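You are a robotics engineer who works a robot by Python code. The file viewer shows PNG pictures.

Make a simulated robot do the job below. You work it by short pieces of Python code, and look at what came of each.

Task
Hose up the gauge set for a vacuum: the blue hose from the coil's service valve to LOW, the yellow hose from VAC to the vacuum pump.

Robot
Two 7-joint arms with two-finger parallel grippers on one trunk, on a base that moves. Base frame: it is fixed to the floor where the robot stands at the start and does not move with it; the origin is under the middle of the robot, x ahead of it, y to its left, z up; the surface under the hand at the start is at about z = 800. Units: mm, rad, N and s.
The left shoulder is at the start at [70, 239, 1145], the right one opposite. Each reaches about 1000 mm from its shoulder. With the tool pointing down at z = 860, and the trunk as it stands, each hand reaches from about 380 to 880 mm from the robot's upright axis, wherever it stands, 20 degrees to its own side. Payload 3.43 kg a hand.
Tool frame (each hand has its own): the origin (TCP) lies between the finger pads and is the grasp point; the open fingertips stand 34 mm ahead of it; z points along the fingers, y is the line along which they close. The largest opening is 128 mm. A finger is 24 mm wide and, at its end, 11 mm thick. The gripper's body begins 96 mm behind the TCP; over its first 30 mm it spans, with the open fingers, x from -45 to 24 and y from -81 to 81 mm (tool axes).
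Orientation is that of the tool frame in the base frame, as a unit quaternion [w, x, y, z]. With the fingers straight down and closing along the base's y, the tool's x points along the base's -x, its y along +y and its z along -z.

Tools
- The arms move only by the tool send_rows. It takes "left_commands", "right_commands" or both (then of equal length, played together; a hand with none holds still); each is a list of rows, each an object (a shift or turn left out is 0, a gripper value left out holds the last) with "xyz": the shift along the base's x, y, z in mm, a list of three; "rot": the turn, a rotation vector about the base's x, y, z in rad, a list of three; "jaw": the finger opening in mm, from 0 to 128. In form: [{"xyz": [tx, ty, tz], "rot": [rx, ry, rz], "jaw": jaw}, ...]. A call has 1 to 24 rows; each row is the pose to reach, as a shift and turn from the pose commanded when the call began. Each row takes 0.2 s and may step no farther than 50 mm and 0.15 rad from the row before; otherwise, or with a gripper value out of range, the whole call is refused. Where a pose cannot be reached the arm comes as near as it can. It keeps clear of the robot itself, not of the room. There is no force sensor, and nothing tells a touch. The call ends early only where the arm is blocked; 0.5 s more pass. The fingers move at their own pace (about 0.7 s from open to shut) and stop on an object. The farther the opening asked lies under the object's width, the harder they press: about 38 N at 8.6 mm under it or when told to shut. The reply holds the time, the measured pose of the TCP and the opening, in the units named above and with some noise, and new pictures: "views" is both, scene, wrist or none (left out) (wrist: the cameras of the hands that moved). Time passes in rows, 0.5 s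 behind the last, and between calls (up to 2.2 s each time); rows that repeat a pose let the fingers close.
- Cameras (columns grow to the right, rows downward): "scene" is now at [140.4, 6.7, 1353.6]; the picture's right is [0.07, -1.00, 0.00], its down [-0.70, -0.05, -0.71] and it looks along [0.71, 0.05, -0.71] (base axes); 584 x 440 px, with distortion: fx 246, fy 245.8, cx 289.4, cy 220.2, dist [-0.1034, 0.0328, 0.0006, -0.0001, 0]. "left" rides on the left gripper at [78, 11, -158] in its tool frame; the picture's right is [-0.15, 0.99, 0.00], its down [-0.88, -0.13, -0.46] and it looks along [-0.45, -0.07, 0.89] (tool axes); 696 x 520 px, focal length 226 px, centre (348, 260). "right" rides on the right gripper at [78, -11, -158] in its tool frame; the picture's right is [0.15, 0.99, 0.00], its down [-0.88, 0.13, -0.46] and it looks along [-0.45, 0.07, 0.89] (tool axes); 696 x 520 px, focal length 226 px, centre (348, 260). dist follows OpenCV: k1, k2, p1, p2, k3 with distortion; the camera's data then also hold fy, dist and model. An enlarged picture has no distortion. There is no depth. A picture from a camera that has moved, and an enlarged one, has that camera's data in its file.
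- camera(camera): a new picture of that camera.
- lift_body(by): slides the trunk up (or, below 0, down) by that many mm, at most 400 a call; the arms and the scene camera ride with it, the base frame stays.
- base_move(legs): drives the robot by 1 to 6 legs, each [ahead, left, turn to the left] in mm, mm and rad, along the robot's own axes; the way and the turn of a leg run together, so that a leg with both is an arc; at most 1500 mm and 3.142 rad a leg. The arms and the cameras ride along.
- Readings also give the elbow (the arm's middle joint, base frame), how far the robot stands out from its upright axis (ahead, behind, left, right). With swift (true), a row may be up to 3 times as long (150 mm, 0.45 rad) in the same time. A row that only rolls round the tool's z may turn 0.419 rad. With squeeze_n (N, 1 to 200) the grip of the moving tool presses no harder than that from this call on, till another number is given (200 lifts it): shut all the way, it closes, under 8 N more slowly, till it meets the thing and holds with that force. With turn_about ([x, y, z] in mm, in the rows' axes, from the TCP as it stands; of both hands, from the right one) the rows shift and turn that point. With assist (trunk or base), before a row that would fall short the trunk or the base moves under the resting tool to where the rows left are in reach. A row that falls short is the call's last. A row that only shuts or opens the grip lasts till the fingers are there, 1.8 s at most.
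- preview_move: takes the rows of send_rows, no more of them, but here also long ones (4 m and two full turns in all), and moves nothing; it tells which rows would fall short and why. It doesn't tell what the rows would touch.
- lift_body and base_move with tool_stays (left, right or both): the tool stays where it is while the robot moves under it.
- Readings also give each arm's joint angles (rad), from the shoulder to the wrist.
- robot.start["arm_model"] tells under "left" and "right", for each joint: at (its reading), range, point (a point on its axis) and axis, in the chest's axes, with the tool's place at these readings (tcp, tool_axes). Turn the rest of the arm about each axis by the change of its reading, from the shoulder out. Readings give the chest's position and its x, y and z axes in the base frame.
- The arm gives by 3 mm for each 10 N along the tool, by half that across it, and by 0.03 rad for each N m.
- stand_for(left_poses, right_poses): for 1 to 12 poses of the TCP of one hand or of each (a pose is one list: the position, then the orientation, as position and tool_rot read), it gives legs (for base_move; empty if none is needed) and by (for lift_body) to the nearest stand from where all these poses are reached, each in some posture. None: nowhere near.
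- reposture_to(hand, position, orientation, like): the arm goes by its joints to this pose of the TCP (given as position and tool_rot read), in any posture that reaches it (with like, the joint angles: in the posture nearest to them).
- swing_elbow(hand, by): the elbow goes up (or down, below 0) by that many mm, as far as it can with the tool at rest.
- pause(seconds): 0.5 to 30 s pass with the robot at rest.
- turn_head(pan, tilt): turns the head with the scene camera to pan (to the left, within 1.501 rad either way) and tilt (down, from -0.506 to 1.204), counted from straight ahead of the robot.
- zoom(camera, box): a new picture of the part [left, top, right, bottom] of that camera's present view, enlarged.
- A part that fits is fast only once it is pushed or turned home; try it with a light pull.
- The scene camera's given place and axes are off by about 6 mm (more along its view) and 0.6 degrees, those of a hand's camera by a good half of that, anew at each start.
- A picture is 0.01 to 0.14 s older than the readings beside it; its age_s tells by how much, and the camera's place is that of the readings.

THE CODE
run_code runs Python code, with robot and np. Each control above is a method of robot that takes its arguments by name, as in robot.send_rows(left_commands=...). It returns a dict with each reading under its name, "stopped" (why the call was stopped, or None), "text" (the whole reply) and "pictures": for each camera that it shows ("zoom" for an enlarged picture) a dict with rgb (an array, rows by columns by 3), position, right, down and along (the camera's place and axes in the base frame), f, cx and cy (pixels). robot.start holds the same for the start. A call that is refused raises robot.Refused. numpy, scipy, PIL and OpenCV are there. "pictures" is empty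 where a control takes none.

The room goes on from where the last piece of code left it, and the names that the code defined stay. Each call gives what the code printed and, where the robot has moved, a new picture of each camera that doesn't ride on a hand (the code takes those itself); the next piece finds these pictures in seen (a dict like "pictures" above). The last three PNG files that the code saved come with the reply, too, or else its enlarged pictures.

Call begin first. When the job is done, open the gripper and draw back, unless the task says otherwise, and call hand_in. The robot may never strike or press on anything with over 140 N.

Request:
begin()

```text
The code runs in /workdir/runs/start0.
clock: 0.0
left_position: [507.2, 378.5, 1128.2]
left_tool_rot: [0.0, 0.0, 1.0, 0.0]
left_finger_gap: 127.7
left_joint angles: [-0.389, 2.32, 0.51, 1.894, 2.224, -1.365, 0.593]
left_elbow: [212.1, 542.1, 1415.2]
right_position: [509.5, -112.5, 1178.3]
right_tool_rot: [-0.001, 0.0, 1.0, 0.0]
right_finger_gap: 128.1
right_joint angles: [1.967, 0.511, -1.346, 1.813, -1.119, 1.873, -1.73]
right_elbow: [425.1, -419.3, 1301.0]
trunk travel left (down, up): [-625.0, 315.0]
robot x, y, heading: [-0.1, 1.5, -0.0]
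stands out: [562.0, 299.0, 632.0, 493.0]
chest position: [3.7, 0.6, 1144.8]
chest axes: [[1.0, 0.0, -0.0036], [0.0, 1.0, -0.0008], [0.0036, 0.0008, 1.0]]
head pan, tilt: [0.066, 0.78]
at 0 s; pictures: scene
```

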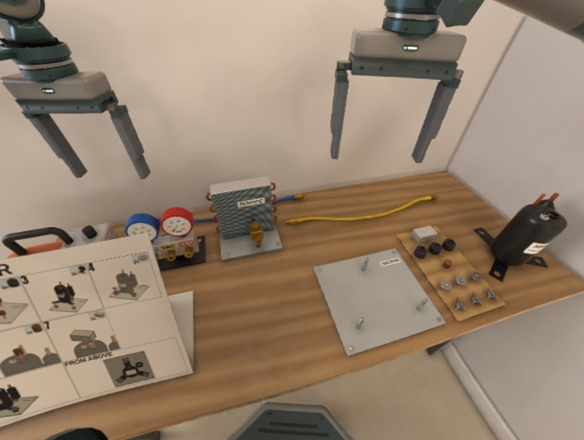

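```python
from PIL import Image
import cv2, json
def save(p,name,scale=1):
    im=Image.fromarray(p['rgb'])
    if scale!=1: im=im.resize((int(im.width*scale),int(im.height*scale)),Image.LANCZOS)
    im.save(name)
print(robot.start.keys())
print(robot.start['text'])
print(robot.start['arm_model'])
r=robot.zoom(camera='scene',box=[0,160,220,325]); save(r['pictures']['zoom'],'a.png')
print({k:v for k,v in r['pictures']['zoom'].items() if k!='rgb'}, r['pictures']['zoom']['rgb'].shape)
r=robot.camera(camera='left'); save(r['pictures']['left'],'b.png')
print({k:v for k,v in r['pictures']['left'].items() if k!='rgb'})
r=robot.camera(camera='right'); save(r['pictures']['right'],'c.png')
```

```text
dict_keys(['stopped', 'text', 'clock', 'left_position', 'left_tool_rot', 'left_finger_gap', 'left_joint angles', 'left_elbow', 'right_position', 'right_tool_rot', 'right_finger_gap', 'right_joint angles', 'right_elbow', 'trunk travel left (down, up)', 'robot x, y, heading', 'stands out', 'chest position', 'chest axes', 'head pan, tilt', 'pictures', 'arm_model'])
clock: 0.0
left_position: [507.2, 378.5, 1128.2]
left_tool_rot: [0.0, 0.0, 1.0, 0.0]
left_finger_gap: 127.7
left_joint angles: [-0.389, 2.32, 0.51, 1.894, 2.224, -1.365, 0.593]
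left_elbow: [212.1, 542.1, 1415.2]
right_position: [509.5, -112.5, 1178.3]
right_tool_rot: [-0.001, 0.0, 1.0, 0.0]
right_finger_gap: 128.1
right_joint angles: [1.967, 0.511, -1.346, 1.813, -1.119, 1.873, -1.73]
right_elbow: [425.1, -419.3, 1301.0]
trunk travel left (down, up): [-625.0, 315.0]
robot x, y, heading: [-0.1, 1.5, -0.0]
stands out: [562.0, 299.0, 632.0, 493.0]
chest position: [3.7, 0.6, 1144.8]
chest axes: [[1.0, 0.0, -0.0036], [0.0, 1.0, -0.0008], [0.0036, 0.0008, 1.0]]
head pan, tilt: [0.066, 0.78]
{'left': {'at': [-0.38956, 2.31884, 0.50894, 1.89421, 2.22337, -1.36537, 0.59341], 'range': [[-1.15192, 2.96706], [-0.40143, 2.56563], [-2.56563, 2.56563], [0.03491, 2.51327], [-2.86234, 2.86234], [-2.00713, 2.00713], [-3.00197, 3.00197]], 'point': [[65.9, 162.3, 0.7], [65.9, 238.5, 0.8], [98.8, 332.6, 81.9], [206.4, 541.5, 271.1], [311.7, 501.8, 269.2], [497.8, 376.6, 223.7], [498.2, 376.6, 168.7]], 'axis': [[0.0, -1.0, -0.0008], [0.9264, 0.0003, -0.3765], [-0.2561, -0.7325, -0.6307], [0.2105, 0.5946, -0.776], [-0.8132, 0.5471, 0.1987], [-0.559, -0.8292, -0.0045], [-0.0069, -0.0007, 1.0]], 'slides': [False, False, False, False, False, False, False], 'tcp': [499.4, 376.7, -12.3], 'tool_axes': [[-1.0, -0.0002, -0.0069], [-0.0003, 1.0, 0.0007], [0.0069, 0.0007, -1.0]]}, 'right': {'at': [1.96681, 0.51086, -1.34635, 1.81287, -1.11788, 1.87204, -1.72945], 'range': [[-1.15192, 2.96706], [-0.40143, 2.56563], [-2.56563, 2.56563], [0.03491, 2.51327], [-2.86234, 2.86234], [-2.00713, 2.00713], [-3.00197, 3.00197]], 'point': [[65.9, -164.2, 0.5], [65.9, -240.4, 0.4], [169.1, -303.3, 44.0], [421.6, -422.2, 158.4], [466.0, -329.5, 204.4], [500.2, -113.8, 272.7], [500.5, -113.7, 217.7]], 'axis': [[0.0, -1.0, -0.0008], [0.3891, 0.0008, -0.9212], [0.8036, -0.4892, 0.339], [-0.4796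, -0.1948, 0.8556], [0.1496, 0.9426, 0.2984], [-0.9873, 0.1585, -0.0059], [0.0061, 0.0009, -1.0]], 'slides': [False, False, False, False, False, False, False], 'tcp': [501.6, -113.6, 36.7], 'tool_axes': [[-1.0, 0.0005, -0.0061], [0.0005, 1.0, 0.0009], [0.0061, 0.0009, -1.0]]}}
{'position': array([ 140.4,    6.7, 1353.6]), 'right': array([ 6.570e-02, -9.978e-01,  6.000e-04]), 'down': array([-0.7049, -0.0468, -0.7077]), 'along': array([ 0.7062,  0.0461, -0.7065]), 'f': 586.9, 'cx': 750.9, 'cy': 164.5, 'age_s': 0.032} (443, 584, 3)
{'position': array([ 430.4,  390.6, 1286. ]), 'right': array([1.460e-01, 9.893e-01, 2.000e-04]), 'down': array([ 0.8809, -0.1301,  0.4552]), 'along': array([ 0.4504, -0.0663, -0.8904]), 'f': 226.2, 'cx': 348.0, 'cy': 260.0, 'age_s': 0.028}
at 0 s; pictures: a.png, b.png, c.png
```

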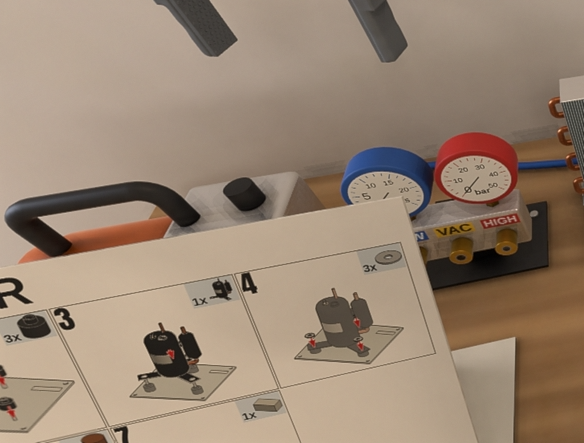

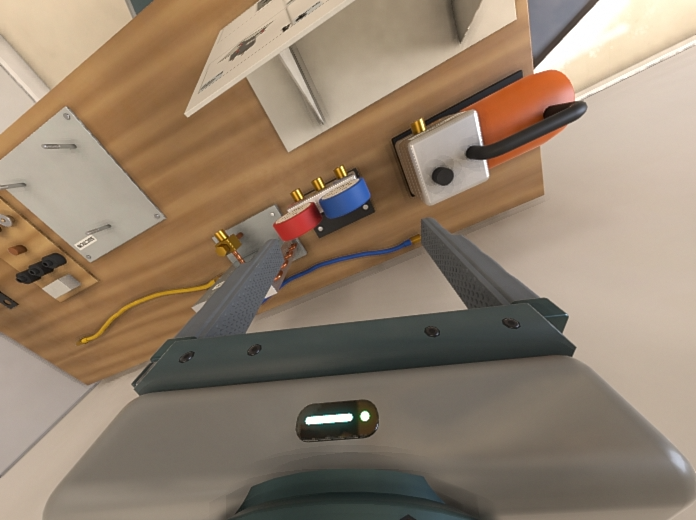

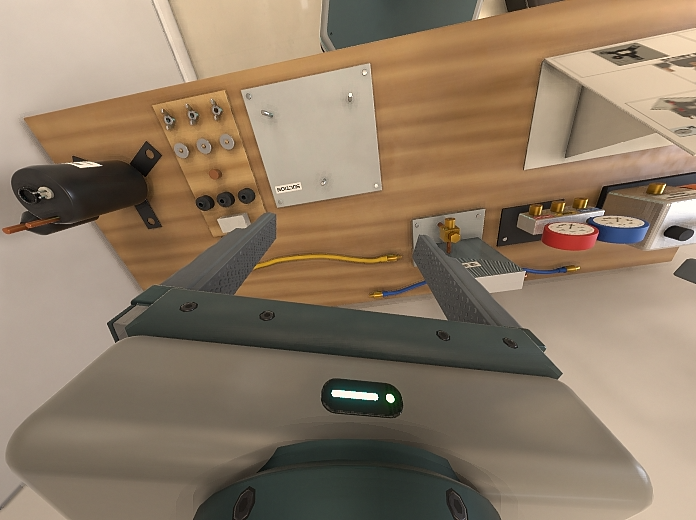

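```python
P={}
def zoom(cam,box,name,rot=False):
    r=robot.zoom(camera=cam,box=box); p=r['pictures']['zoom']; P[name]=p
    im=Image.fromarray(p['rgb'])
    im.save(name+'.png'); return p
zoom('left',[270,130,390,260],'a')
zoom('left',[370,70,520,210],'b')
zoom('left',[190,200,310,320],'c')
```

```text
at 0 s; pictures: a.png, b.png, c.png
```

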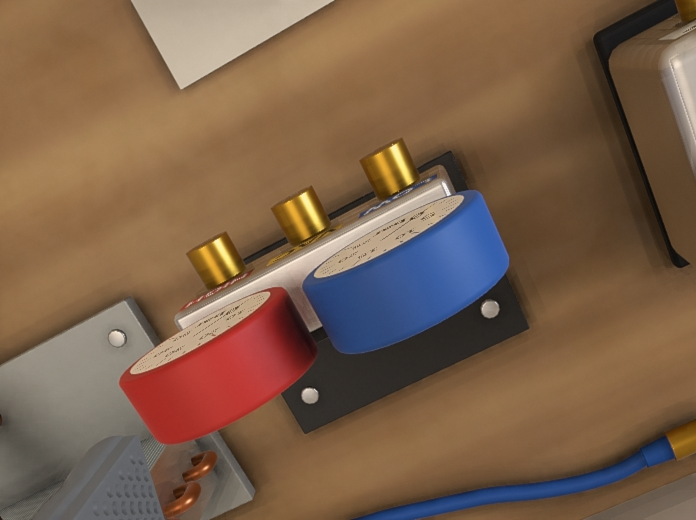

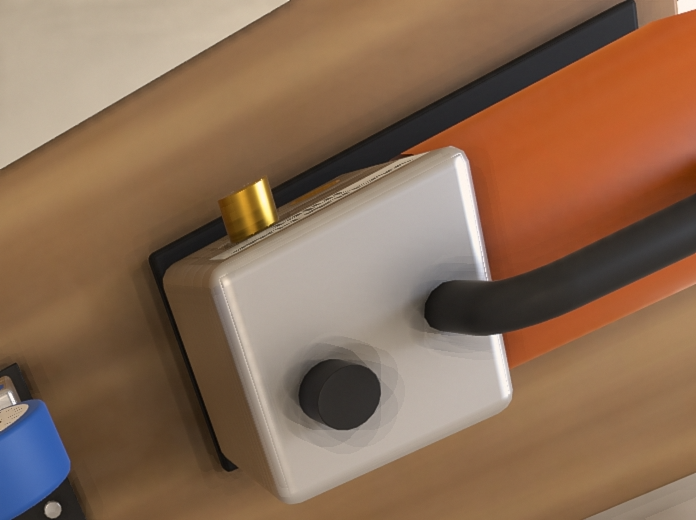

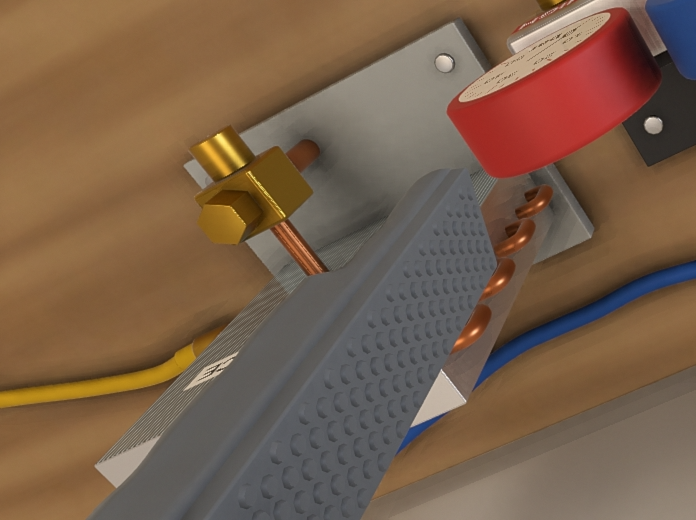

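```python
zoom('scene',[200,170,320,270],'d')
zoom('right',[350,190,510,310],'e')
zoom('right',[490,170,696,310],'f')
```

```text
at 0 s; pictures: d.png, e.png, f.png
```

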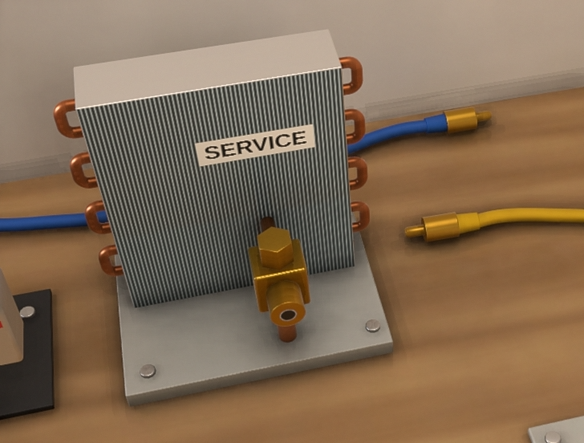

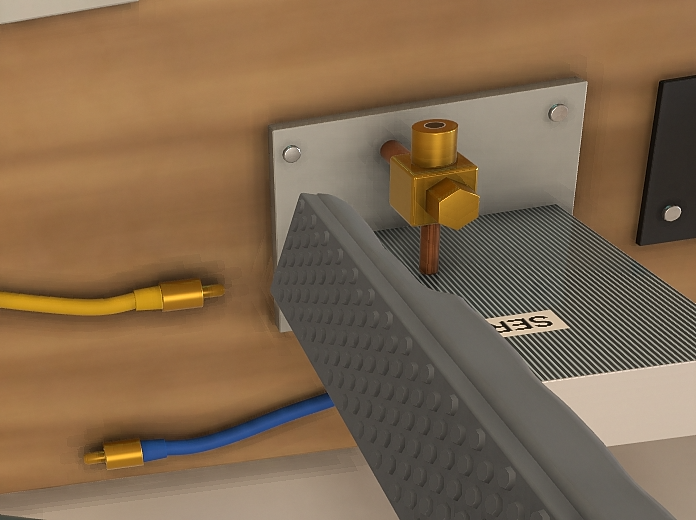

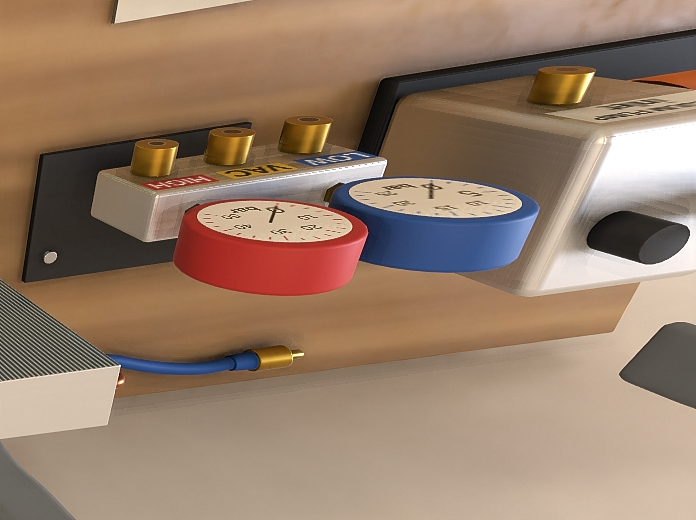

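```python
np.set_printoptions(precision=1,suppress=True,linewidth=150)
def ray(p,u,v):
    x=(u-p['cx'])/p['f']; y=(v-p['cy'])/p.get('fy',p['f'])
    if p.get('dist') is not None:
        K=np.array([[p['f'],0,p['cx']],[0,p.get('fy',p['f']),p['cy']],[0,0,1]])
        x,y=cv2.undistortPoints(np.array([[[u,v]]],float),K,np.array(p['dist'],float))[0,0]
    d=np.array(p['right'])*x+np.array(p['down'])*y+np.array(p['along'])
    return np.array(p['position'],float),d/np.linalg.norm(d)
def onz(p,u,v,z):
    o,d=ray(p,u,v); return o+d*(z-o[2])/d[2]
def tri(obs):
    A=np.zeros((3,3));b=np.zeros(3);R=[]
    for p,u,v in obs:
        o,d=ray(p,u,v);M=np.eye(3)-np.outer(d,d);A+=M;b+=M@o;R.append((o,M))
    X=np.linalg.solve(A,b)
    return X,np.array([np.linalg.norm(M@(X-o)) for o,M in R])
def proj(p,X):
    X=np.array(X,float)-p['position']
    x=X@p['right']/(X@p['along']);y=X@p['down']/(X@p['along'])
    if p.get('dist') is not None:
        k1,k2,p1,p2,k3=p['dist'];r2=x*x+y*y;s=1+k1*r2+k2*r2*r2+k3*r2**3
        x,y=x*s+2*p1*x*y+p2*(r2+2*x*x),y*s+p1*(r2+2*y*y)+2*p2*x*y
    return np.array([p['cx']+p['f']*x,p['cy']+p.get('fy',p['f'])*y])
print(robot.start['pictures']['scene'].keys())
print('valve',tri([(P['d'],288,315),(P['e'],435,125),(P['c'],211,138)]))
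print('valve hex',tri([(P['d'],274,240),(P['e'],459,208),(P['c'],224,224)]))
print('coil screw L',tri([(P['d'],148,371),(P['e'],558,112),(P['c'],444,63)]))
print('coil screw R',tri([(P['d'],373,325),(P['e'],292,153)]))
print('yel tip',tri([(P['d'],405,233),(P['e'],225,290)]))
print('yel back',tri([(P['d'],480,219),(P['e'],136,299)]))
print('blue tip',tri([(P['d'],492,117),(P['e'],84,459)]))
print('blue back',tri([(P['d'],425,125),(P['e'],165,449)]))
print('HIGH',tri([(P['a'],207,243),(P['f'],157,143)]))
print('VAC',tri([(P['a'],291,197),(P['f'],231,131)]))
print('LOW',tri([(P['a'],381,148),(P['f'],308,120)]))
print('pump',tri([(P['b'],243,189),(P['f'],567,70)]))
print('blue2 front',tri([(P['a'],668,446),(P['f'],258,359)]))
print('manif screw',tri([(P['a'],310,396),(P['f'],50,257),(P['e'],673,213),(P['d'],27,312)]))
```

```text
dict_keys(['position', 'right', 'down', 'along', 'f', 'cx', 'cy', 'fy', 'dist', 'model', 'age_s', 'rgb'])
valve (array([544.8, 114.6, 864. ]), array([1.6, 1.4, 1. ]))
valve hex (array([575.2, 124.7, 895.7]), array([1.8, 1.3, 1. ]))
coil screw L (array([540.5, 208.2, 806.8]), array([1.5, 0.7, 1. ]))
coil screw R (array([582. ,  67.2, 814.7]), array([0.8, 0.8]))
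yel tip (array([672.6,  53.5, 809. ]), array([0.8, 0.8]))
yel back (array([682.9,   0.4, 816.2]), array([1., 1.]))
blue tip (array([808.8,  -6.3, 806.9]), array([1.3, 1.3]))
blue back (array([793.6,  45.8, 807.4]), array([2.4, 2.4]))
HIGH (array([490.1, 284.1, 863. ]), array([0.4, 0.4]))
VAC (array([476.5, 325.9, 862.3]), array([0.2, 0.2]))
LOW (array([463. , 368.8, 862.1]), array([0.4, 0.4]))
pump (array([413.7, 504.8, 861. ]), array([0.4, 0.4]))
blue2 front (array([646.3, 502.1, 805.8]), array([0.6, 0.6]))
manif screw (array([589.7, 304. , 799.4]), array([0.4, 0.7, 0.4, 1. ]))
at 0 s; pictures: none, as the robot has not moved
```

```python
S=robot.start['pictures']['scene']
L=robot.camera(camera='left')['pictures']['left']; R=robot.camera(camera='right')['pictures']['right']
th=np.radians(17.7)
n=np.array([np.cos(th),np.sin(th),0]); t=np.array([-np.sin(th),np.cos(th),0]); ez=np.array([0,0,1.])
B=np.array([n,t,ez])
def tb(X): return B@np.array(X)
def fb(U): return B.T@np.array(U,float)
def T(name,obs):
    X,e=tri(obs); print(name,'base',X,'bench',tb(X),e); return X
T('poster top right',[(S,149,235),(L,186,114)])
T('poster base back right',[(S,192,291),(L,289,151),(R,525,168)])
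T('poster base front right',[(S,194,373),(R,545,58)])
for nm,p,u,v in [('base back left',L,516,18),('table left back',L,544,195),('table left',L,528,10),('table back right',S,447,171),('table front',S,300,384),('table front',S,584,292),('wall',S,300,192),('wall',L,420,258),('wall',L,300,292),('yel far',S,436,197),('yel far',L,80,341)]:
    print(nm,tb(onz(p,u,v,800)))
T('yel far',[(S,436,197),(L,80,341)])
T('coil top front left',[(P['d'],79,108),(P['e'],696,352)])
T('coil top front right',[(P['d'],341,69),(P['c'],96,466)])
T('coil top back left',[(P['d'],74,68),(P['c'],466,401),(P['f'],109,425)])
T('coil top front left',[(P['d'],79,108),(P['c'],443,371),(P['f'],118,369)])
Z=zoom('scene',[100,190,220,290],'g')
T('red gauge c',[(P['a'],202,329),(P['f'],271,221)])
T('blue gauge c',[(P['a'],389,237),(P['f'],433,197)])
T('pump knob',[(P['b'],346,397),(P['f'],665,243)])
```

```text
poster top right base [ 387.3  256.7 1056.5] bench [ 447.   126.8 1056.5] [0. 0.]
poster base back right base [425.4 273.6 796.1] bench [488.4 131.3 796.1] [2.4 1.5 1.8]
poster base front right base [244.2 207.1 805.8] bench [295.7 123.1 805.8] [2.6 2.6]
base back left [486.5 553.9 800. ]
table left back [795.5 570.  800. ]
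table left [485.2 571.8 800. ]
table back right [ 800.  -886.2  800. ]
table front [227.9 -80.9 800. ]
table front [ 229.  -858.4  800. ]
wall [ 804.6 -241.9  800. ]
wall [823.2 289.7 800. ]
wall [781.  -21.2 800. ]
yel far [ 662.1 -720.8  800. ]
yel far [ 645.1 -696.8  800. ]
yel far base [ 832.  -473.6  804.4] bench [ 648.6 -704.1  804.4] [7.9 7.9]
coil top front left base [611.  232.3 955.1] bench [652.7  35.6 955.1] [8.6 8.6]
coil top front right base [639.5  87.3 976.4] bench [ 635.8 -111.2  976.4] [0.7 0.7]
coil top back left base [629.7 242.5 976.9] bench [673.6  39.5 976.9] [0.6 0.3 0.3]
coil top front left base [606.5 236.5 970.5] bench [649.6  40.9 970.5] [ 3.7 10.7  8.7]
red gauge c base [509.9 295.  945.9] bench [575.4 126.  945.9] [0.4 0.4]
blue gauge c base [485.9 371.  946.6] bench [575.7 205.8 946.6] [0.3 0.3]
pump knob base [491.9 522.3 940.8] bench [627.4 348.  940.8] [0.2 0.2]
at 0 s; pictures: g.png
```

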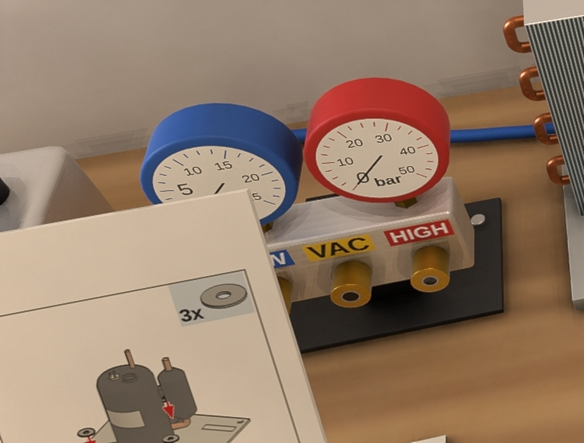

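```python
zoom('left',[480,0,696,220],'a2')
zoom('scene',[380,120,584,300],'b2')
zoom('left',[180,0,540,180],'c2')
```

```text
at 0 s; pictures: a2.png, b2.png, c2.png
```

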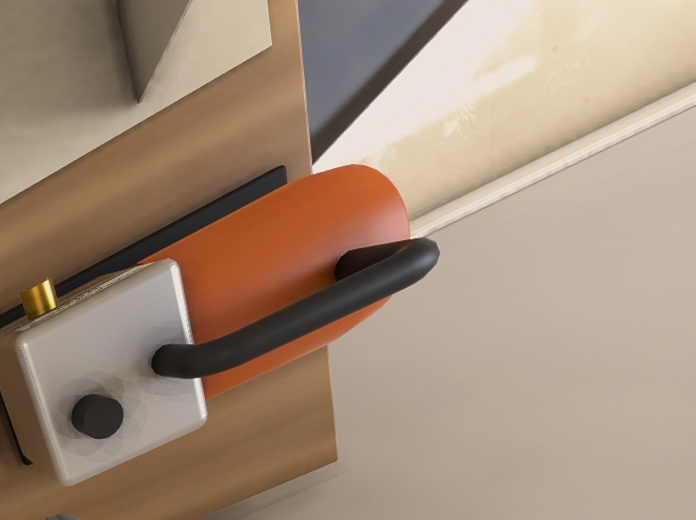

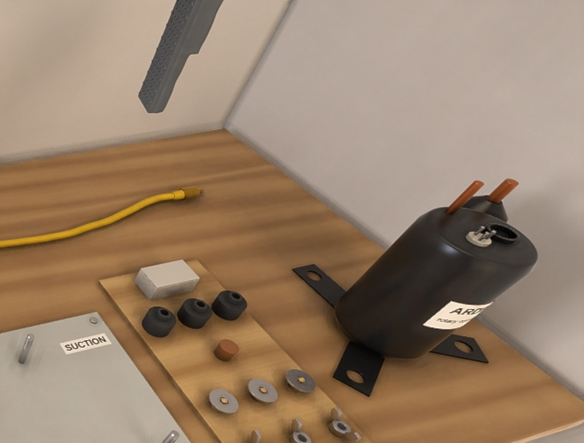

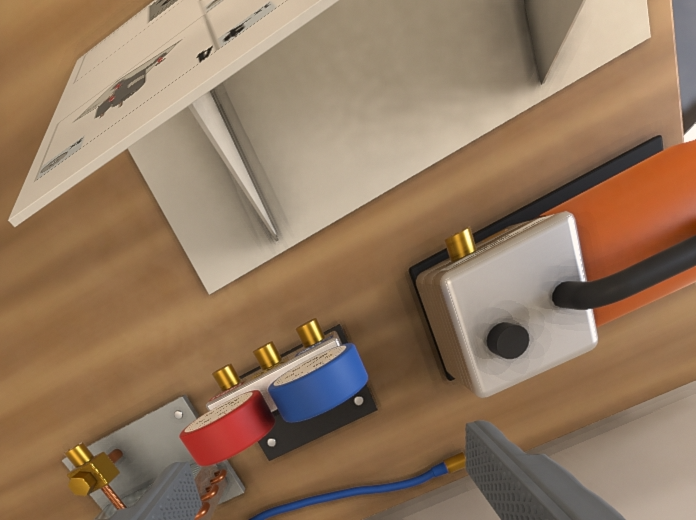

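```python
for u,v in [(412,222),(696,82),(412,236),(696,101)]:
    print([tb(onz(P['a2'],u,v,z)) for z in (0,80)])
print('table corner',tb(onz(P['a2'],337,461,800)),tb(onz(P['a2'],212,519,800)))
print('corner',tb(onz(P['b2'],222,128,800)), tb(onz(P['b2'],229,127,800)))
for u,v in [(277,240),(541,84),(212,293),(650,38),(128,150),(210,90)]:
    print(tb(onz(P['c2'],u,v,803)))
print('rib top',[tb(onz(P['c2'],192,105,z)) for z in (900,950,1000)])
print('poster top',[tb(onz(P['c2'],u,v,1056)) for u,v in ((15,225),(338,0))])
print([tb(onz(P['c2'],u,v,806)) for u,v in ((253,517),(330,497),(430,471),(447,466),(465,460))])
```

```text
[array([ 807.1, 1283.1,    0. ]), array([ 789.7, 1218.3,   80. ])]
[array([ 805.6, 1745.6,    0. ]), array([ 788.4, 1652. ,   80. ])]
[array([ 832. , 1282.5,    0. ]), array([ 813.1, 1217.7,   80. ])]
[array([ 836.5, 1750.5,    0. ]), array([ 817.4, 1656.6,   80. ])]
table corner [795.7 570.1 800. ] [801.2 460.6 800. ]
corner [ 808.1 -885.4  800. ] [ 807.8 -899.9  800. ]
[479.2 215.1 803. ]
[478.1 466.7 803. ]
[490.4 135.  803. ]
[488.8 552.  803. ]
[362.1 130.5 803. ]
[360.  217.1 803. ]
rib top [array([395.1, 206.8, 900. ]), array([412.4, 211.2, 950. ]), array([ 429.7,  215.7, 1000. ])]
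poster top [array([ 448.7,  126.7, 1056. ]), array([ 447.9,  286.4, 1056. ])]
[array([727.7,  43.7, 806. ]), array([745. , 142.6, 806. ]), array([766.2, 264.3, 806. ]), array([769. , 284.5, 806. ]), array([771.1, 306. , 806. ])]
at 0 s; pictures: none, as the robot has not moved
```

```python
import time
from scipy.spatial.transform import Rotation as Rot
def q2R(q): return Rot.from_quat([q[1],q[2],q[3],q[0]]).as_matrix()
def R2q(R):
    q=Rot.from_matrix(R).as_quat(); return [float(q[3]),float(q[0]),float(q[1]),float(q[2])]
r=robot.camera(camera='left'); print(r.keys()); print(r['text'])
for i in range(4):
    r=robot.pause(seconds=0.5); print(r['left_position'],r['left_tool_rot'],r['right_position'],r['right_tool_rot'],r['robot x, y, heading'])
r=robot.turn_head(pan=0.9,tilt=1.1); save(r['pictures']['scene'],'a.png')
r=robot.turn_head(pan=-0.9,tilt=1.1); save(r['pictures']['scene'],'b.png')
r=robot.turn_head(pan=0.3,tilt=1.2)
```

```text
dict_keys(['stopped', 'text', 'taken', 'pictures'])
taken
[507.6, 378.4, 1128.0] [-0.001, 0.0, 1.0, 0.0] [509.9, -112.6, 1178.4] [-0.001, 0.0, 1.0, -0.001] [-0.1, 1.5, -0.0]
[507.5, 378.4, 1128.0] [-0.001, 0.0, 1.0, 0.0] [509.9, -112.6, 1178.5] [-0.001, 0.0, 1.0, -0.001] [-0.1, 1.5, -0.0]
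[507.5, 378.4, 1128.0] [-0.001, 0.0, 1.0, 0.0] [509.9, -112.6, 1178.5] [-0.001, 0.0, 1.0, -0.001] [-0.1, 1.5, -0.0]
[507.5, 378.4, 1128.0] [-0.001, 0.0, 1.0, 0.0] [509.9, -112.6, 1178.5] [-0.001, 0.0, 1.0, -0.001] [-0.1, 1.5, -0.0]
at 8 s; pictures: scene, a.png, b.png
```

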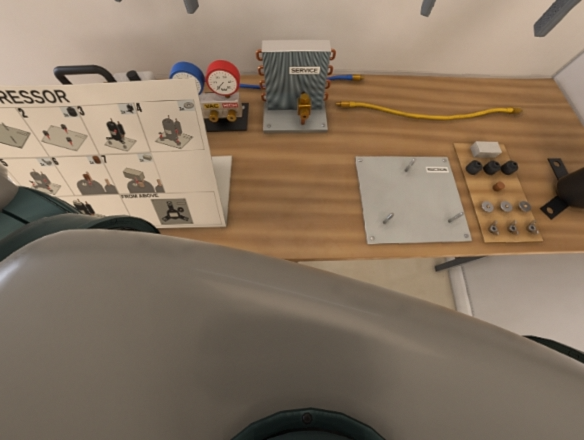

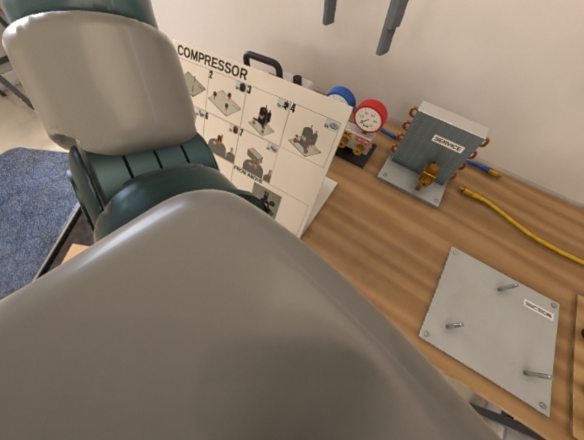

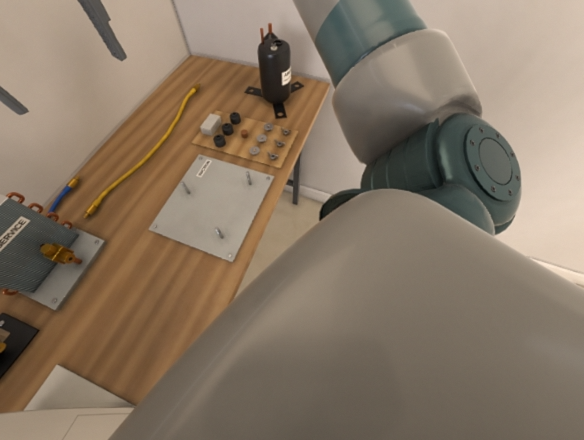

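```python
r=robot.lift_body(by=100); print(r['text'])
r=robot.base_move(legs=[[0,0,float(th)]]); print(r['text'])
r=robot.turn_head(pan=0,tilt=0.85)
ST=r
L=robot.camera(camera='left')['pictures']['left']; R=robot.camera(camera='right')['pictures']['right']
save(L,'a.png');save(R,'b.png')
```

```text
clock: 9.5
left_position: [507.9, 379.3, 1227.6]
left_tool_rot: [-0.001, 0.0, 1.0, 0.0]
left_finger_gap: 127.7
left_joint angles: [-0.387, 2.321, 0.51, 1.89, 2.227, -1.368, 0.59]
left_elbow: [215.6, 542.1, 1512.4]
right_position: [511.4, -111.0, 1276.0]
right_tool_rot: [-0.001, 0.0, 1.0, -0.001]
right_finger_gap: 128.1
right_joint angles: [1.969, 0.51, -1.344, 1.81, -1.115, 1.876, -1.73]
right_elbow: [426.0, -420.9, 1401.6]
trunk travel left (down, up): [-725.0, 215.0]
robot x, y, heading: [-0.1, 1.5, -0.0]
stands out: [563.0, 299.0, 632.0, 492.0]
chest position: [5.4, 0.2, 1242.4]
chest axes: [[1.0, 0.0, -0.0038], [0.0, 1.0, -0.0008], [0.0038, 0.0008, 1.0]]
head pan, tilt: [0.3, 1.201]
clock: 11.1
left_position: [370.6, 513.6, 1228.3]
left_tool_rot: [-0.001, -0.153, 0.988, -0.001]
left_finger_gap: 127.7
left_joint angles: [-0.387, 2.321, 0.51, 1.89, 2.229, -1.368, 0.59]
left_elbow: [39.1, 578.2, 1512.4]
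right_position: [521.6, 47.2, 1276.8]
right_tool_rot: [-0.001, -0.153, 0.988, -0.001]
right_finger_gap: 128.1
right_joint angles: [1.969, 0.51, -1.344, 1.808, -1.115, 1.876, -1.73]
right_elbow: [534.6, -273.2, 1398.6]
trunk travel left (down, up): [-723.0, 217.0]
robot x, y, heading: [1.2, 1.0, 0.306]
stands out: [563.0, 299.0, 630.0, 493.0]
chest position: [5.2, 0.5, 1242.4]
chest axes: [[0.9533, 0.302, -0.0038], [-0.302, 0.9533, 0.0001], [0.0037, 0.0011, 1.0]]
head pan, tilt: [0.3, 1.201]
at 12 s; pictures: scene, a.png, b.png
```

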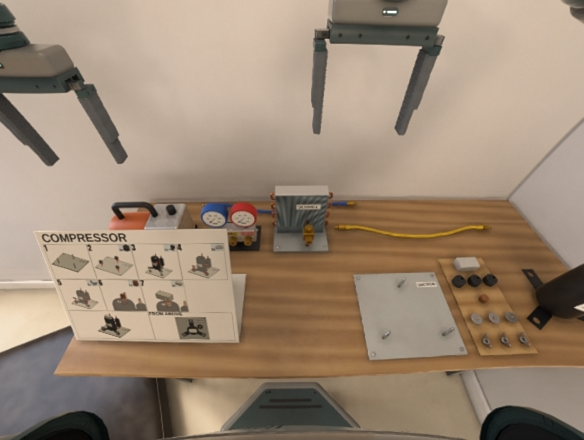

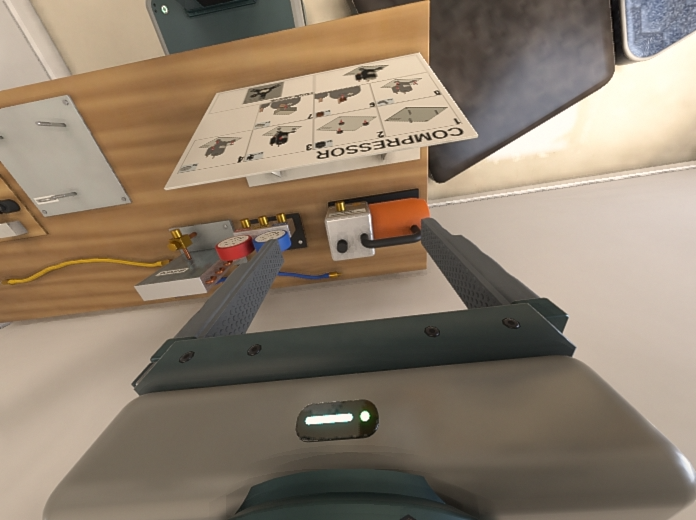

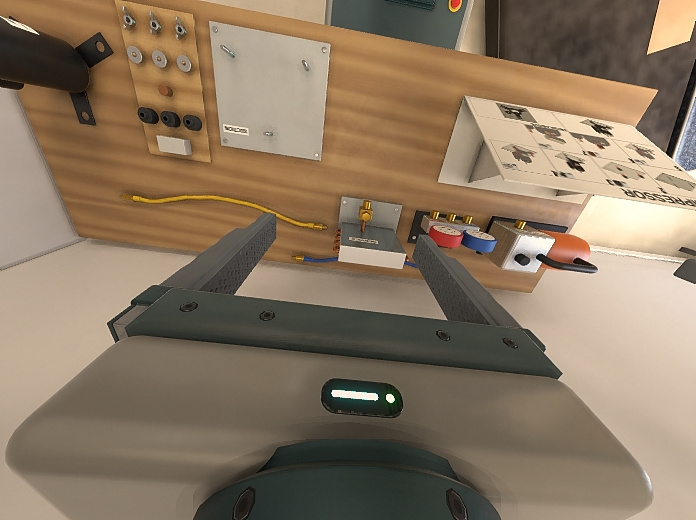

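```python
def upd(r):
    global ST
    if 'left_position' in r: ST=r
    return r
def pose(h):
    return tb(ST[h+'_position']), B@q2R(ST[h+'_tool_rot'])
def rv(axis,deg): return Rot.from_rotvec(np.array(axis,float)*np.radians(deg)).as_matrix()
def ori(yaw,lean_u=0,lean_v=0):
    # yaw: azimuth of tool x in the bench frame; lean_u>0: fingers point toward +u; lean_v>0: fingers point toward +v
    return rv([1,0,0],lean_v)@rv([0,1,0],-lean_u)@rv([0,0,1],yaw)@np.diag([1.,-1,-1])
def show(hs=('left','right')):
    for h in hs:
        p,Rm=pose(h)
        print(h,'p',p,'x',np.round(Rm[:,0],3).tolist(),'z',np.round(Rm[:,2],3).tolist(),'gap',ST[h+'_finger_gap'],'j',ST[h+'_joint angles'],'elb',tb(ST[h+'_elbow']))
def mkrows(h,p,Rm,N,jaw=None,hold=0,ease=True):
    p0,R0=pose(h)
    dp=fb(np.array(p,float)-p0) if p is not None else np.zeros(3)
    dr=fb(Rot.from_matrix(Rm@R0.T).as_rotvec()) if Rm is not None else np.zeros(3)
    rows=[]
    for i in list(range(1,N+1))+[N]*hold:
        s=i/N
        row={'xyz':(dp*s).tolist(),'rot':(dr*s).tolist()}
        if jaw is not None: row['jaw']=jaw
        rows.append(row)
    return rows
def need(h,p,Rm,step,rstep):
    p0,R0=pose(h)
    d=np.linalg.norm(np.array(p,float)-p0) if p is not None else 0
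    a=np.linalg.norm(Rot.from_matrix(Rm@R0.T).as_rotvec()) if Rm is not None else 0
    return max(1,int(np.ceil(d/step)),int(np.ceil(a/rstep)))
def go(h,p=None,Rm=None,jaw=None,step=30,rstep=0.12,hold=1,quiet=False,**kw):
    while True:
        N=need(h,p,Rm,step,rstep)
        rows=mkrows(h,p,Rm,N,jaw,hold)
        last=len(rows)<=24
        r=upd(robot.send_rows(**{h+'_commands':rows[:24]},**kw))
        if r['stopped']: print('STOPPED',r['stopped']); show([h]); raise RuntimeError(r['stopped'])
        if last: break
    if not quiet: show([h])
    return r
def prev(h,p,Rm):
    N=min(24,need(h,p,Rm,40,0.14))
    r=robot.preview_move(**{h+'_commands':mkrows(h,p,Rm,N)}); print(r['text']); return r
def rel(h,d,N=None,jaw=None,rot=None,hold=1,step=10,quiet=False,**kw):
    d=np.array(d,float); rr=np.zeros(3) if rot is None else np.radians(np.array(rot,float))
    if N is None: N=max(1,int(np.ceil(np.linalg.norm(d)/step)),int(np.ceil(np.linalg.norm(rr)/0.1)))
    rows=[]
    for i in list(range(1,N+1))+[N]*hold:
        row={'xyz':(fb(d)*i/N).tolist(),'rot':(fb(rr)*i/N).tolist()}
        if jaw is not None: row['jaw']=jaw
        rows.append(row)
    r=upd(robot.send_rows(**{h+'_commands':rows},**kw))
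    if r['stopped']: print('STOPPED',r['stopped'])
    if not quiet: show([h])
    return r
def cam(c,name=None):
    p=robot.camera(camera=c)['pictures'][c]
    if c!='scene': p['tool']=pose(c); p['hand']=c
    if name: P[name]=p; save(p,name+'.png')
    return p
def zat(c,U,half,name,asp=0.747):
    # enlarged picture about the bench point U, half width in pixels of the plain view
    p=robot.camera(camera=c)['pictures'][c]; H,W=p['rgb'].shape[:2]
    u,v=proj(p,fb(U)); hw=half; hh=half*asp
    u=min(max(u,hw),W-hw); v=min(max(v,hh),H-hh)
    z=robot.zoom(camera=c,box=[int(round(u-hw)),int(round(v-hh)),int(round(u+hw)),int(round(v+hh))])['pictures']['zoom']
    if c!='scene': z['tool']=pose(c); z['hand']=c
    P[name]=z; save(z,name+'.png'); return z
show()
prev('right',[500,-60,1020],ori(180))
go('right',[500,-60,1020],ori(180))
cam('right','r1')
zat('right',[553,-56,862],58,'r1v')
zat('right',[660,-170,806],70,'r1y')
```

```text
left p [ 509.   377.  1228.5] x [-1.0, 0.002, 0.002] z [-0.002, -0.002, -1.0] gap 127.7 j [-0.387, 2.321, 0.51, 1.89, 2.227, -1.368, 0.59] elb [ 213.2  544.4 1514.3]
right p [ 510.4 -113.3 1276.9] x [-1.0, 0.002, 0.0] z [-0.0, -0.002, -1.0] gap 128.1 j [1.969, 0.508, -1.344, 1.808, -1.115, 1.876, -1.73] elb [ 425.9 -417.2 1401.4]
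every row is in reach
right p [ 499.   -60.4 1020.3] x [-1.0, 0.002, 0.0] z [-0.0, -0.002, -1.0] gap 128.1 j [1.691, 0.449, -1.67, 2.046, -1.496, 1.48, -1.553] elb [ 468.4 -393.5 1289.4]
at 15 s; pictures: scene, r1.png, r1v.png, r1y.png
```

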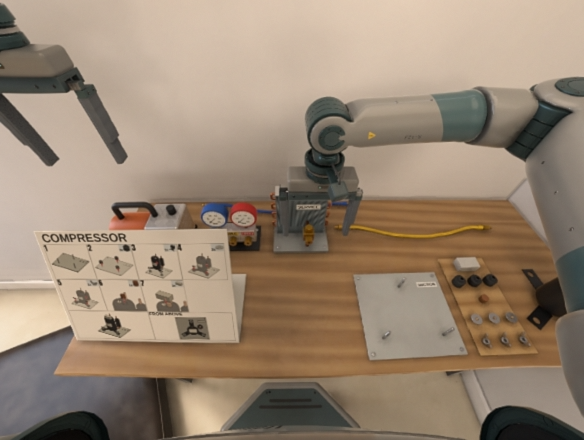

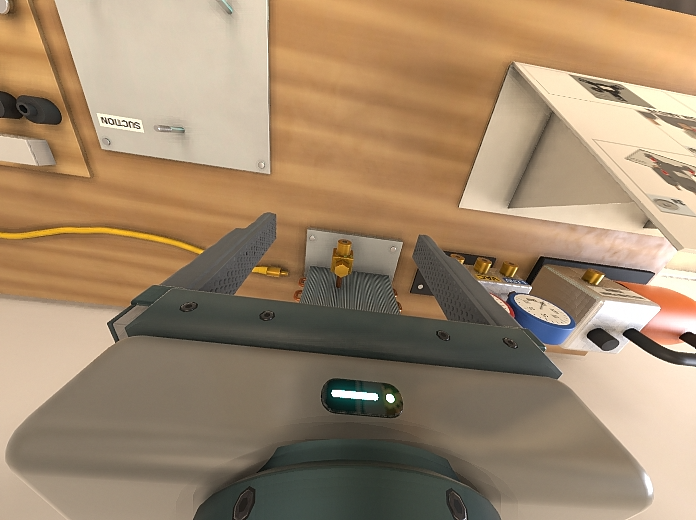

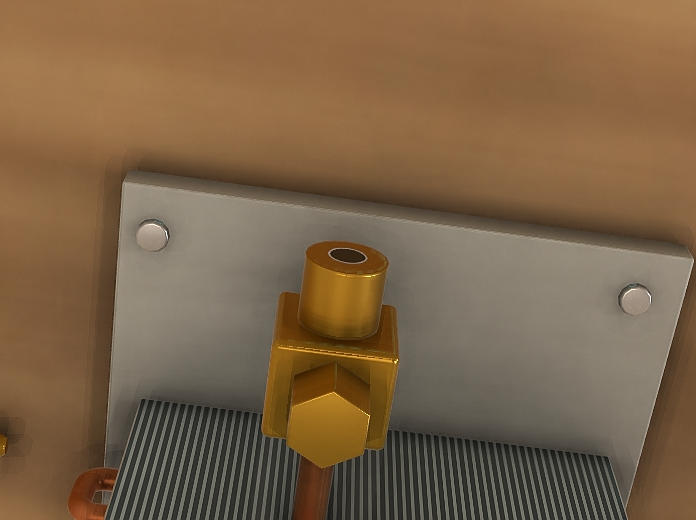

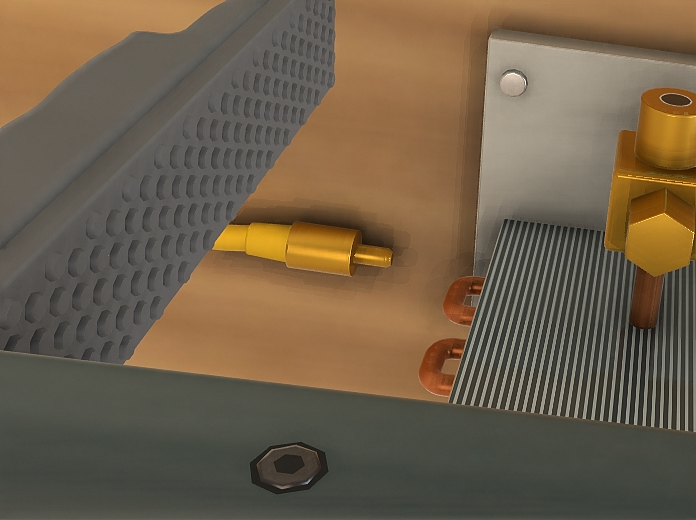

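```python
from PIL import ImageDraw
F={'cL':[578,34,810],'cR':[575,-113,810],'sp':tb(onz(P['r1'],262,165,804)),'sp2':tb(onz(P['r1'],107,142,804)),'valve':[553,-56,863],'HIGH':[553.4,121.8,862],'VAC':[553.2,165.7,862],'LOW':[553.4,210.7,862],'pump':[547.7,355.3,861],'mR':[654,110,803]}
F={k:np.array(v,float) for k,v in F.items()}
print(F['sp'],F['sp2'])
V={}
def grab(c,view,names):
    p=robot.camera(camera=c)['pictures'][c]; H,W=p['rgb'].shape[:2]
    for k in names:
        X=fb(F[k])
        if (X-p['position'])@p['along']<20: continue
        u,v=proj(p,X)
        if not(8<u<W-8 and 8<v<H-8): continue
        hw=W/12;hh=H/12
        u=min(max(u,hw),W-hw); v=min(max(v,hh),H-hh)
        z=robot.zoom(camera=c,box=[int(round(u-hw)),int(round(v-hh)),int(round(u+hw)),int(round(v+hh))])['pictures']['zoom']
        z['hand']=c
        if c!='scene': z['tool']=pose(c)
        V[(view,k)]=z
def montage(keys,name,half=45,sc=2,cols=6,marks=None):
    tiles=[]
    for key in keys:
        z=V[key]; u,v=proj(z,fb(F[key[1]])); u0,v0=int(round(u))-half,int(round(v))-half
        z['crop']=(u0,v0,sc)
        im=Image.fromarray(z['rgb']).crop((u0,v0,u0+2*half,v0+2*half)).resize((2*half*sc,)*2,Image.LANCZOS)
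        d=ImageDraw.Draw(im); d.text((2,2),f'{key[0]} {key[1]}',fill=(255,255,255))
        if marks and key in marks:
            a,b=marks[key]; a=(a-u0+.5)*sc-.5; b=(b-v0+.5)*sc-.5
            d.line([a-5,b,a+5,b],fill=(255,0,0)); d.line([a,b-5,a,b+5],fill=(255,0,0))
        tiles.append(im)
    s=2*half*sc; rows=(len(tiles)+cols-1)//cols
    M=Image.new('RGB',(cols*s,rows*s))
    for i,im in enumerate(tiles): M.paste(im,((i%cols)*s,(i//cols)*s))
    M.save(name)
upd(robot.pause(seconds=0.5))
grab('right','A',F.keys())
go('right',[420,-80,960],ori(170)); grab('right','B',F.keys()); cam('right','rB')
go('right',[480,-130,980],ori(225)); grab('right','C',F.keys())
go('right',[480,-120,1020],ori(180),quiet=True)
go('right',[500,-100,1020],ori(90)); grab('right','D',F.keys())
go('right',[480,-90,1040],ori(0)); grab('right','E',F.keys()); cam('right','rE')
montage(list(V.keys()),'m.png',cols=8)
```

```text
[ 468.1 -198.3  804. ] [ 469.2 -424.4  804. ]
right p [417.4 -78.7 960.7] x [-0.985, 0.174, -0.002] z [0.003, 0.003, -1.0] gap 128.1 j [1.59, 0.483, -1.74, 2.3, -1.674, 1.438, -1.148] elb [ 463.9 -413.9 1244.4]
right p [ 482.2 -131.   978.7] x [-0.709, -0.705, 0.003] z [-0.004, -0.001, -1.0] gap 128.1 j [1.662, 0.62, -1.754, 2.166, -1.581, 1.422, -2.388] elb [ 436.1 -463.  1268.4]
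right p [ 500.1 -100.3 1019.5] x [0.005, 1.0, -0.006] z [-0.005, -0.006, -1.0] gap 128.1 j [1.749, 0.536, -1.751, 2.084, -1.478, 1.424, -0.042] elb [ 449.1 -434.1 1307.9]
right p [ 480.4  -89.9 1040. ] x [1.0, 0.009, 0.005] z [0.005, -0.009, -1.0] gap 128.1 j [1.843, 0.504, -1.791, 2.136, -1.422, 1.382, 1.581] elb [ 445.9 -418.  1338.2]
at 29 s; pictures: scene, rB.png, rE.png, m.png
```

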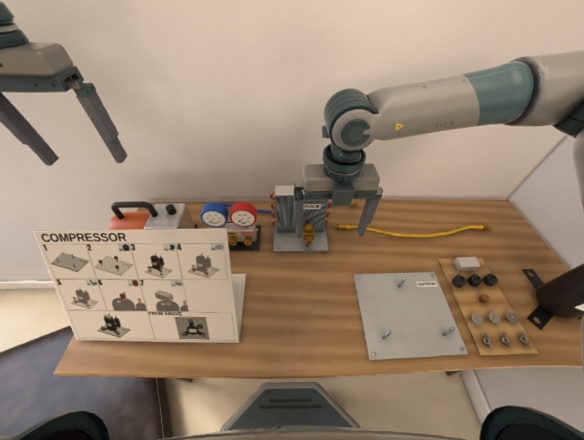

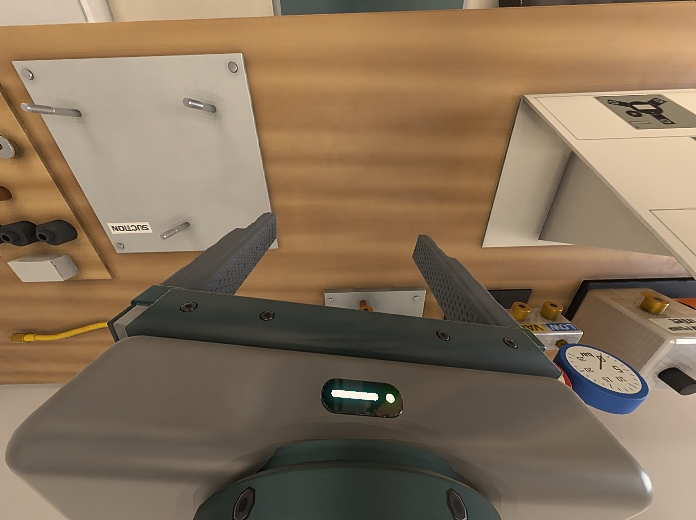

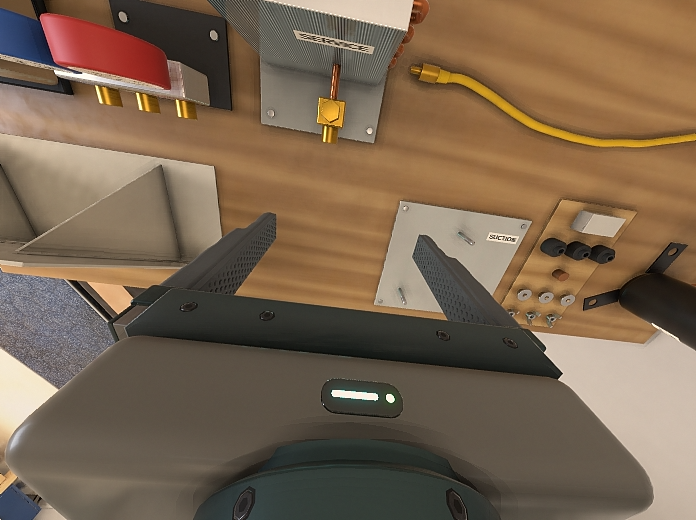

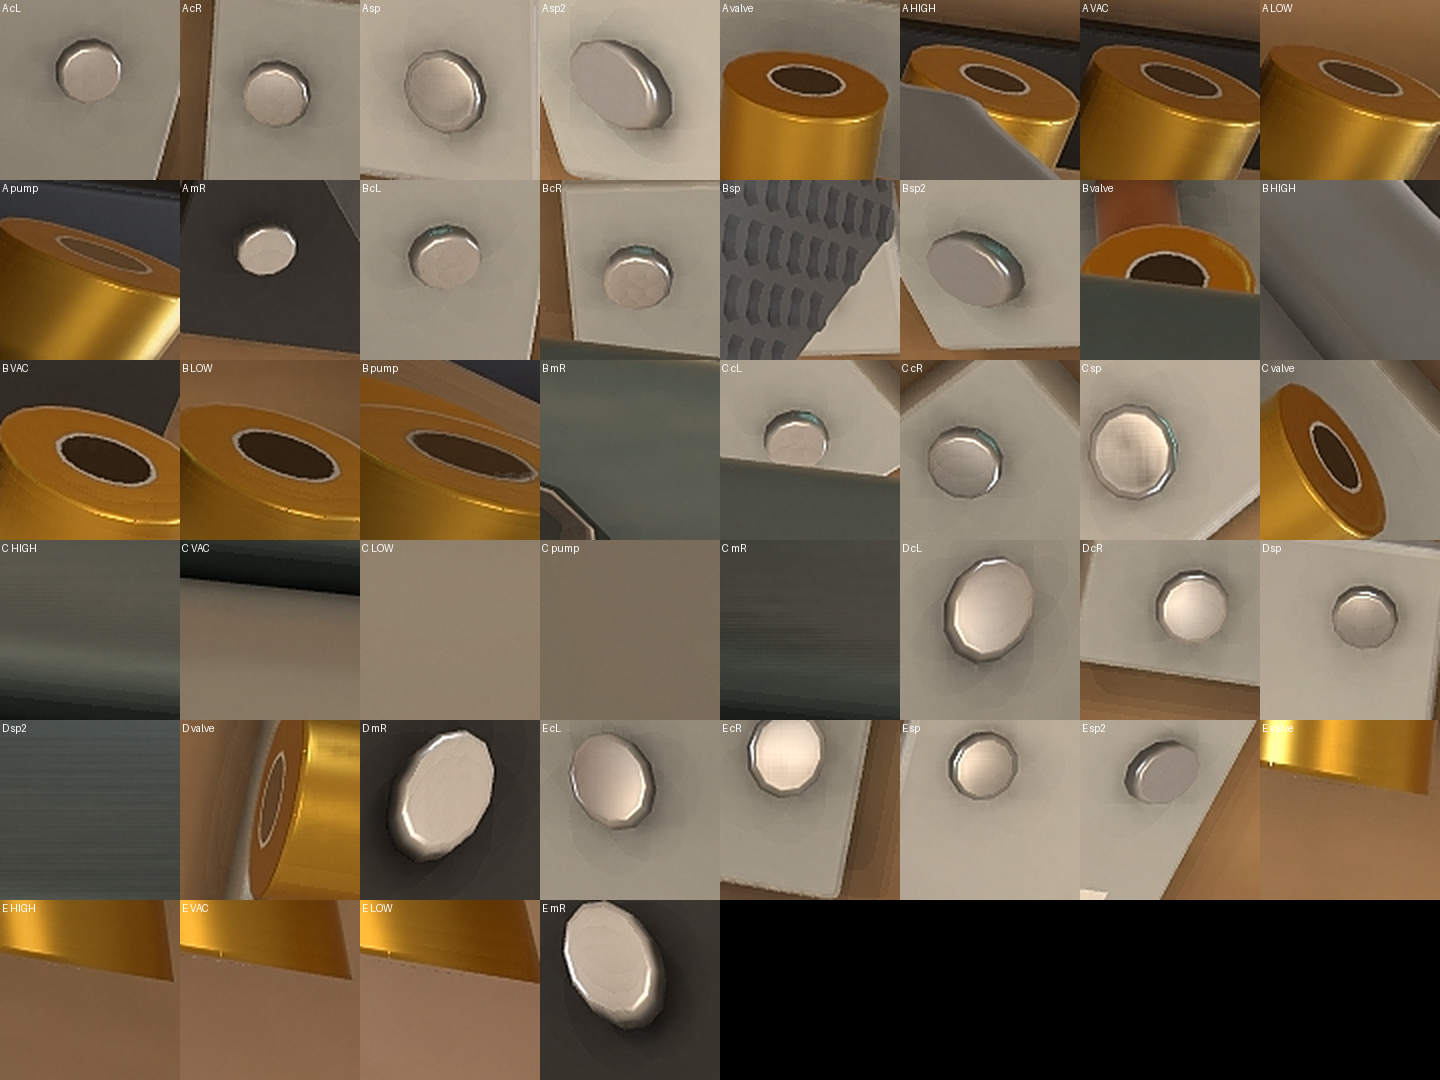

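```python
from scipy.optimize import least_squares
OBS={}
def addobs(keys,pts,cols=8,s=180):
    for (x,y) in pts:
        key=keys[int(y//s)*cols+int(x//s)]
        u0,v0,sc=V[key]['crop']
        OBS[key]=((x%s+.5)/sc-.5+u0,(y%s+.5)/sc-.5+v0)
addobs(list(V.keys()),[(88,71),(277,94),(445,91),(621,85),(806,80),(991,79),(1173,80),(1361,78),(104,255),(266,250),(445,257),(638,277),(975,269),(107,459),(286,455),(470,455),(797,439),(965,462),(1134,452),(1336,456),(988,609),(1191,606),(1365,617),(272,801),(442,795),(612,781),(786,757),(983,765),(1161,772),(614,964)])
CAL={'right':np.zeros(6),'left':np.zeros(6),'scene':np.zeros(6)}
def corr(p,c=None):
    c=CAL[p.get('hand','scene')] if c is None else c
    A=np.array([p['right'],p['down'],p['along']],float).T
    U_,_,Vt=np.linalg.svd(A); A=U_@Vt
    A2=A@Rot.from_rotvec(c[3:]/1000).as_matrix()
    q=dict(p); q['position']=np.array(p['position'])+A@c[:3]; q['right'],q['down'],q['along']=A2.T
    return q
def BA(hands,verbose=True):
    names=sorted({k[1] for k in OBS})
    def res(x):
        cal={h:x[6*i:6*i+6] for i,h in enumerate(hands)}; pts={k:x[6*len(hands)+3*i:][:3] for i,k in enumerate(names)}
        out=[]
        for key,uv in OBS.items():
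            z=V[key]; q=corr(z,cal.get(z['hand'])); X=fb(pts[key[1]])
            out+=list((proj(q,X)-uv)*((X-q['position'])@q['along'])/q['f']/0.4)
        for h in hands: out+=list(cal[h][:3]/3)+list(cal[h][3:]/6)
        for k in names: out+=list((pts[k]-F[k])/30)
        return np.array(out)
    x0=np.concatenate([CAL[h] for h in hands]+[F[k] for k in names])
    s=least_squares(res,x0,loss='soft_l1'); x=s.x
    sd=np.sqrt(np.diag(np.linalg.inv(s.jac.T@s.jac)))
    for i,h in enumerate(hands): CAL[h]=x[6*i:6*i+6]; print(h,CAL[h],sd[6*i:6*i+6])
    for i,k in enumerate(names): F[k]=x[6*len(hands)+3*i:][:3]; print(k,F[k],sd[6*len(hands)+3*i:][:3])
    rr=s.fun[:2*len(OBS)].reshape(-1,2)*0.4
    print('rms mm',np.sqrt((rr**2).mean()))
    if verbose: print({k:np.round(e,1).tolist() for k,e in zip(OBS,rr) if np.abs(e).max()>0.45})
BA(['right'])
```

```text
right [-1.3  2.3  1.3  0.6  8.8 -6.8] [0.6 1.8 3.  2.5 1.8 2.8]
HIGH [552.3 123.3 862.5] [ 9.8 14.9 24.2]
LOW [548.1 206.7 870.1] [1.3 1.6 3.7]
VAC [548.7 162.6 870. ] [1.2 1.5 3.7]
cL [577.4  35.3 809.3] [0.6 0.6 3.5]
cR [ 578.5 -109.9  809.9] [0.5 0.4 3.5]
mR [651.6 111.2 802.8] [1.4 1.6 4.5]
pump [540.6 347.3 870.2] [1.6 2.3 3.7]
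sp [ 472.6 -198.3  802.1] [0.4 0.6 3.7]
sp2 [ 475.  -424.9  801.7] [1.1 1.6 3.6]
valve [552.6 -55.9 867.7] [0.5 0.5 3.6]
rms mm 0.3857096323986555
{('A', 'cL'): [-0.2, 0.7], ('A', 'cR'): [-0.3, 0.5], ('A', 'sp'): [-0.1, 0.6], ('A', 'sp2'): [-0.5, 0.3], ('A', 'valve'): [-0.7, 0.6], ('A', 'VAC'): [0.8, -0.0], ('B', 'cL'): [-0.5, -0.3], ('B', 'VAC'): [-0.6, 0.1], ('C', 'cR'): [0.8, 0.0], ('D', 'cL'): [0.0, -0.8], ('D', 'cR'): [0.0, -0.8], ('D', 'sp'): [0.2, -0.6], ('D', 'mR'): [-0.6, -0.9]}
at 29 s; pictures: none, as the robot has not moved
```

```python
go('right',[520,-250,1040],ori(90),quiet=True)
go('right',[620,-260,1000],ori(180,15))
cam('right','r2')
zat('right',[769,-230,808],70,'r2z')
go('right',[700,-260,930],ori(180,20))
cam('right','r3')
zat('right',[769,-230,808],100,'r3z')
```

```text
right p [ 619.4 -261.7 1000.9] x [-0.967, 0.003, -0.255] z [0.255, 0.002, -0.967] gap 128.1 j [1.719, 0.852, -1.813, 1.96, -1.77, 1.295, -1.995] elb [ 373.3 -542.7 1280.2]
right p [ 701.  -259.6  931.5] x [-0.941, -0.0, -0.34] z [0.34, 0.005, -0.94] gap 128.1 j [1.599, 0.745, -1.855, 1.714, -1.906, 1.117, -2.065] elb [ 403.5 -509.5 1246.1]
at 37 s; pictures: scene, r2z.png, r3.png, r3z.png
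```

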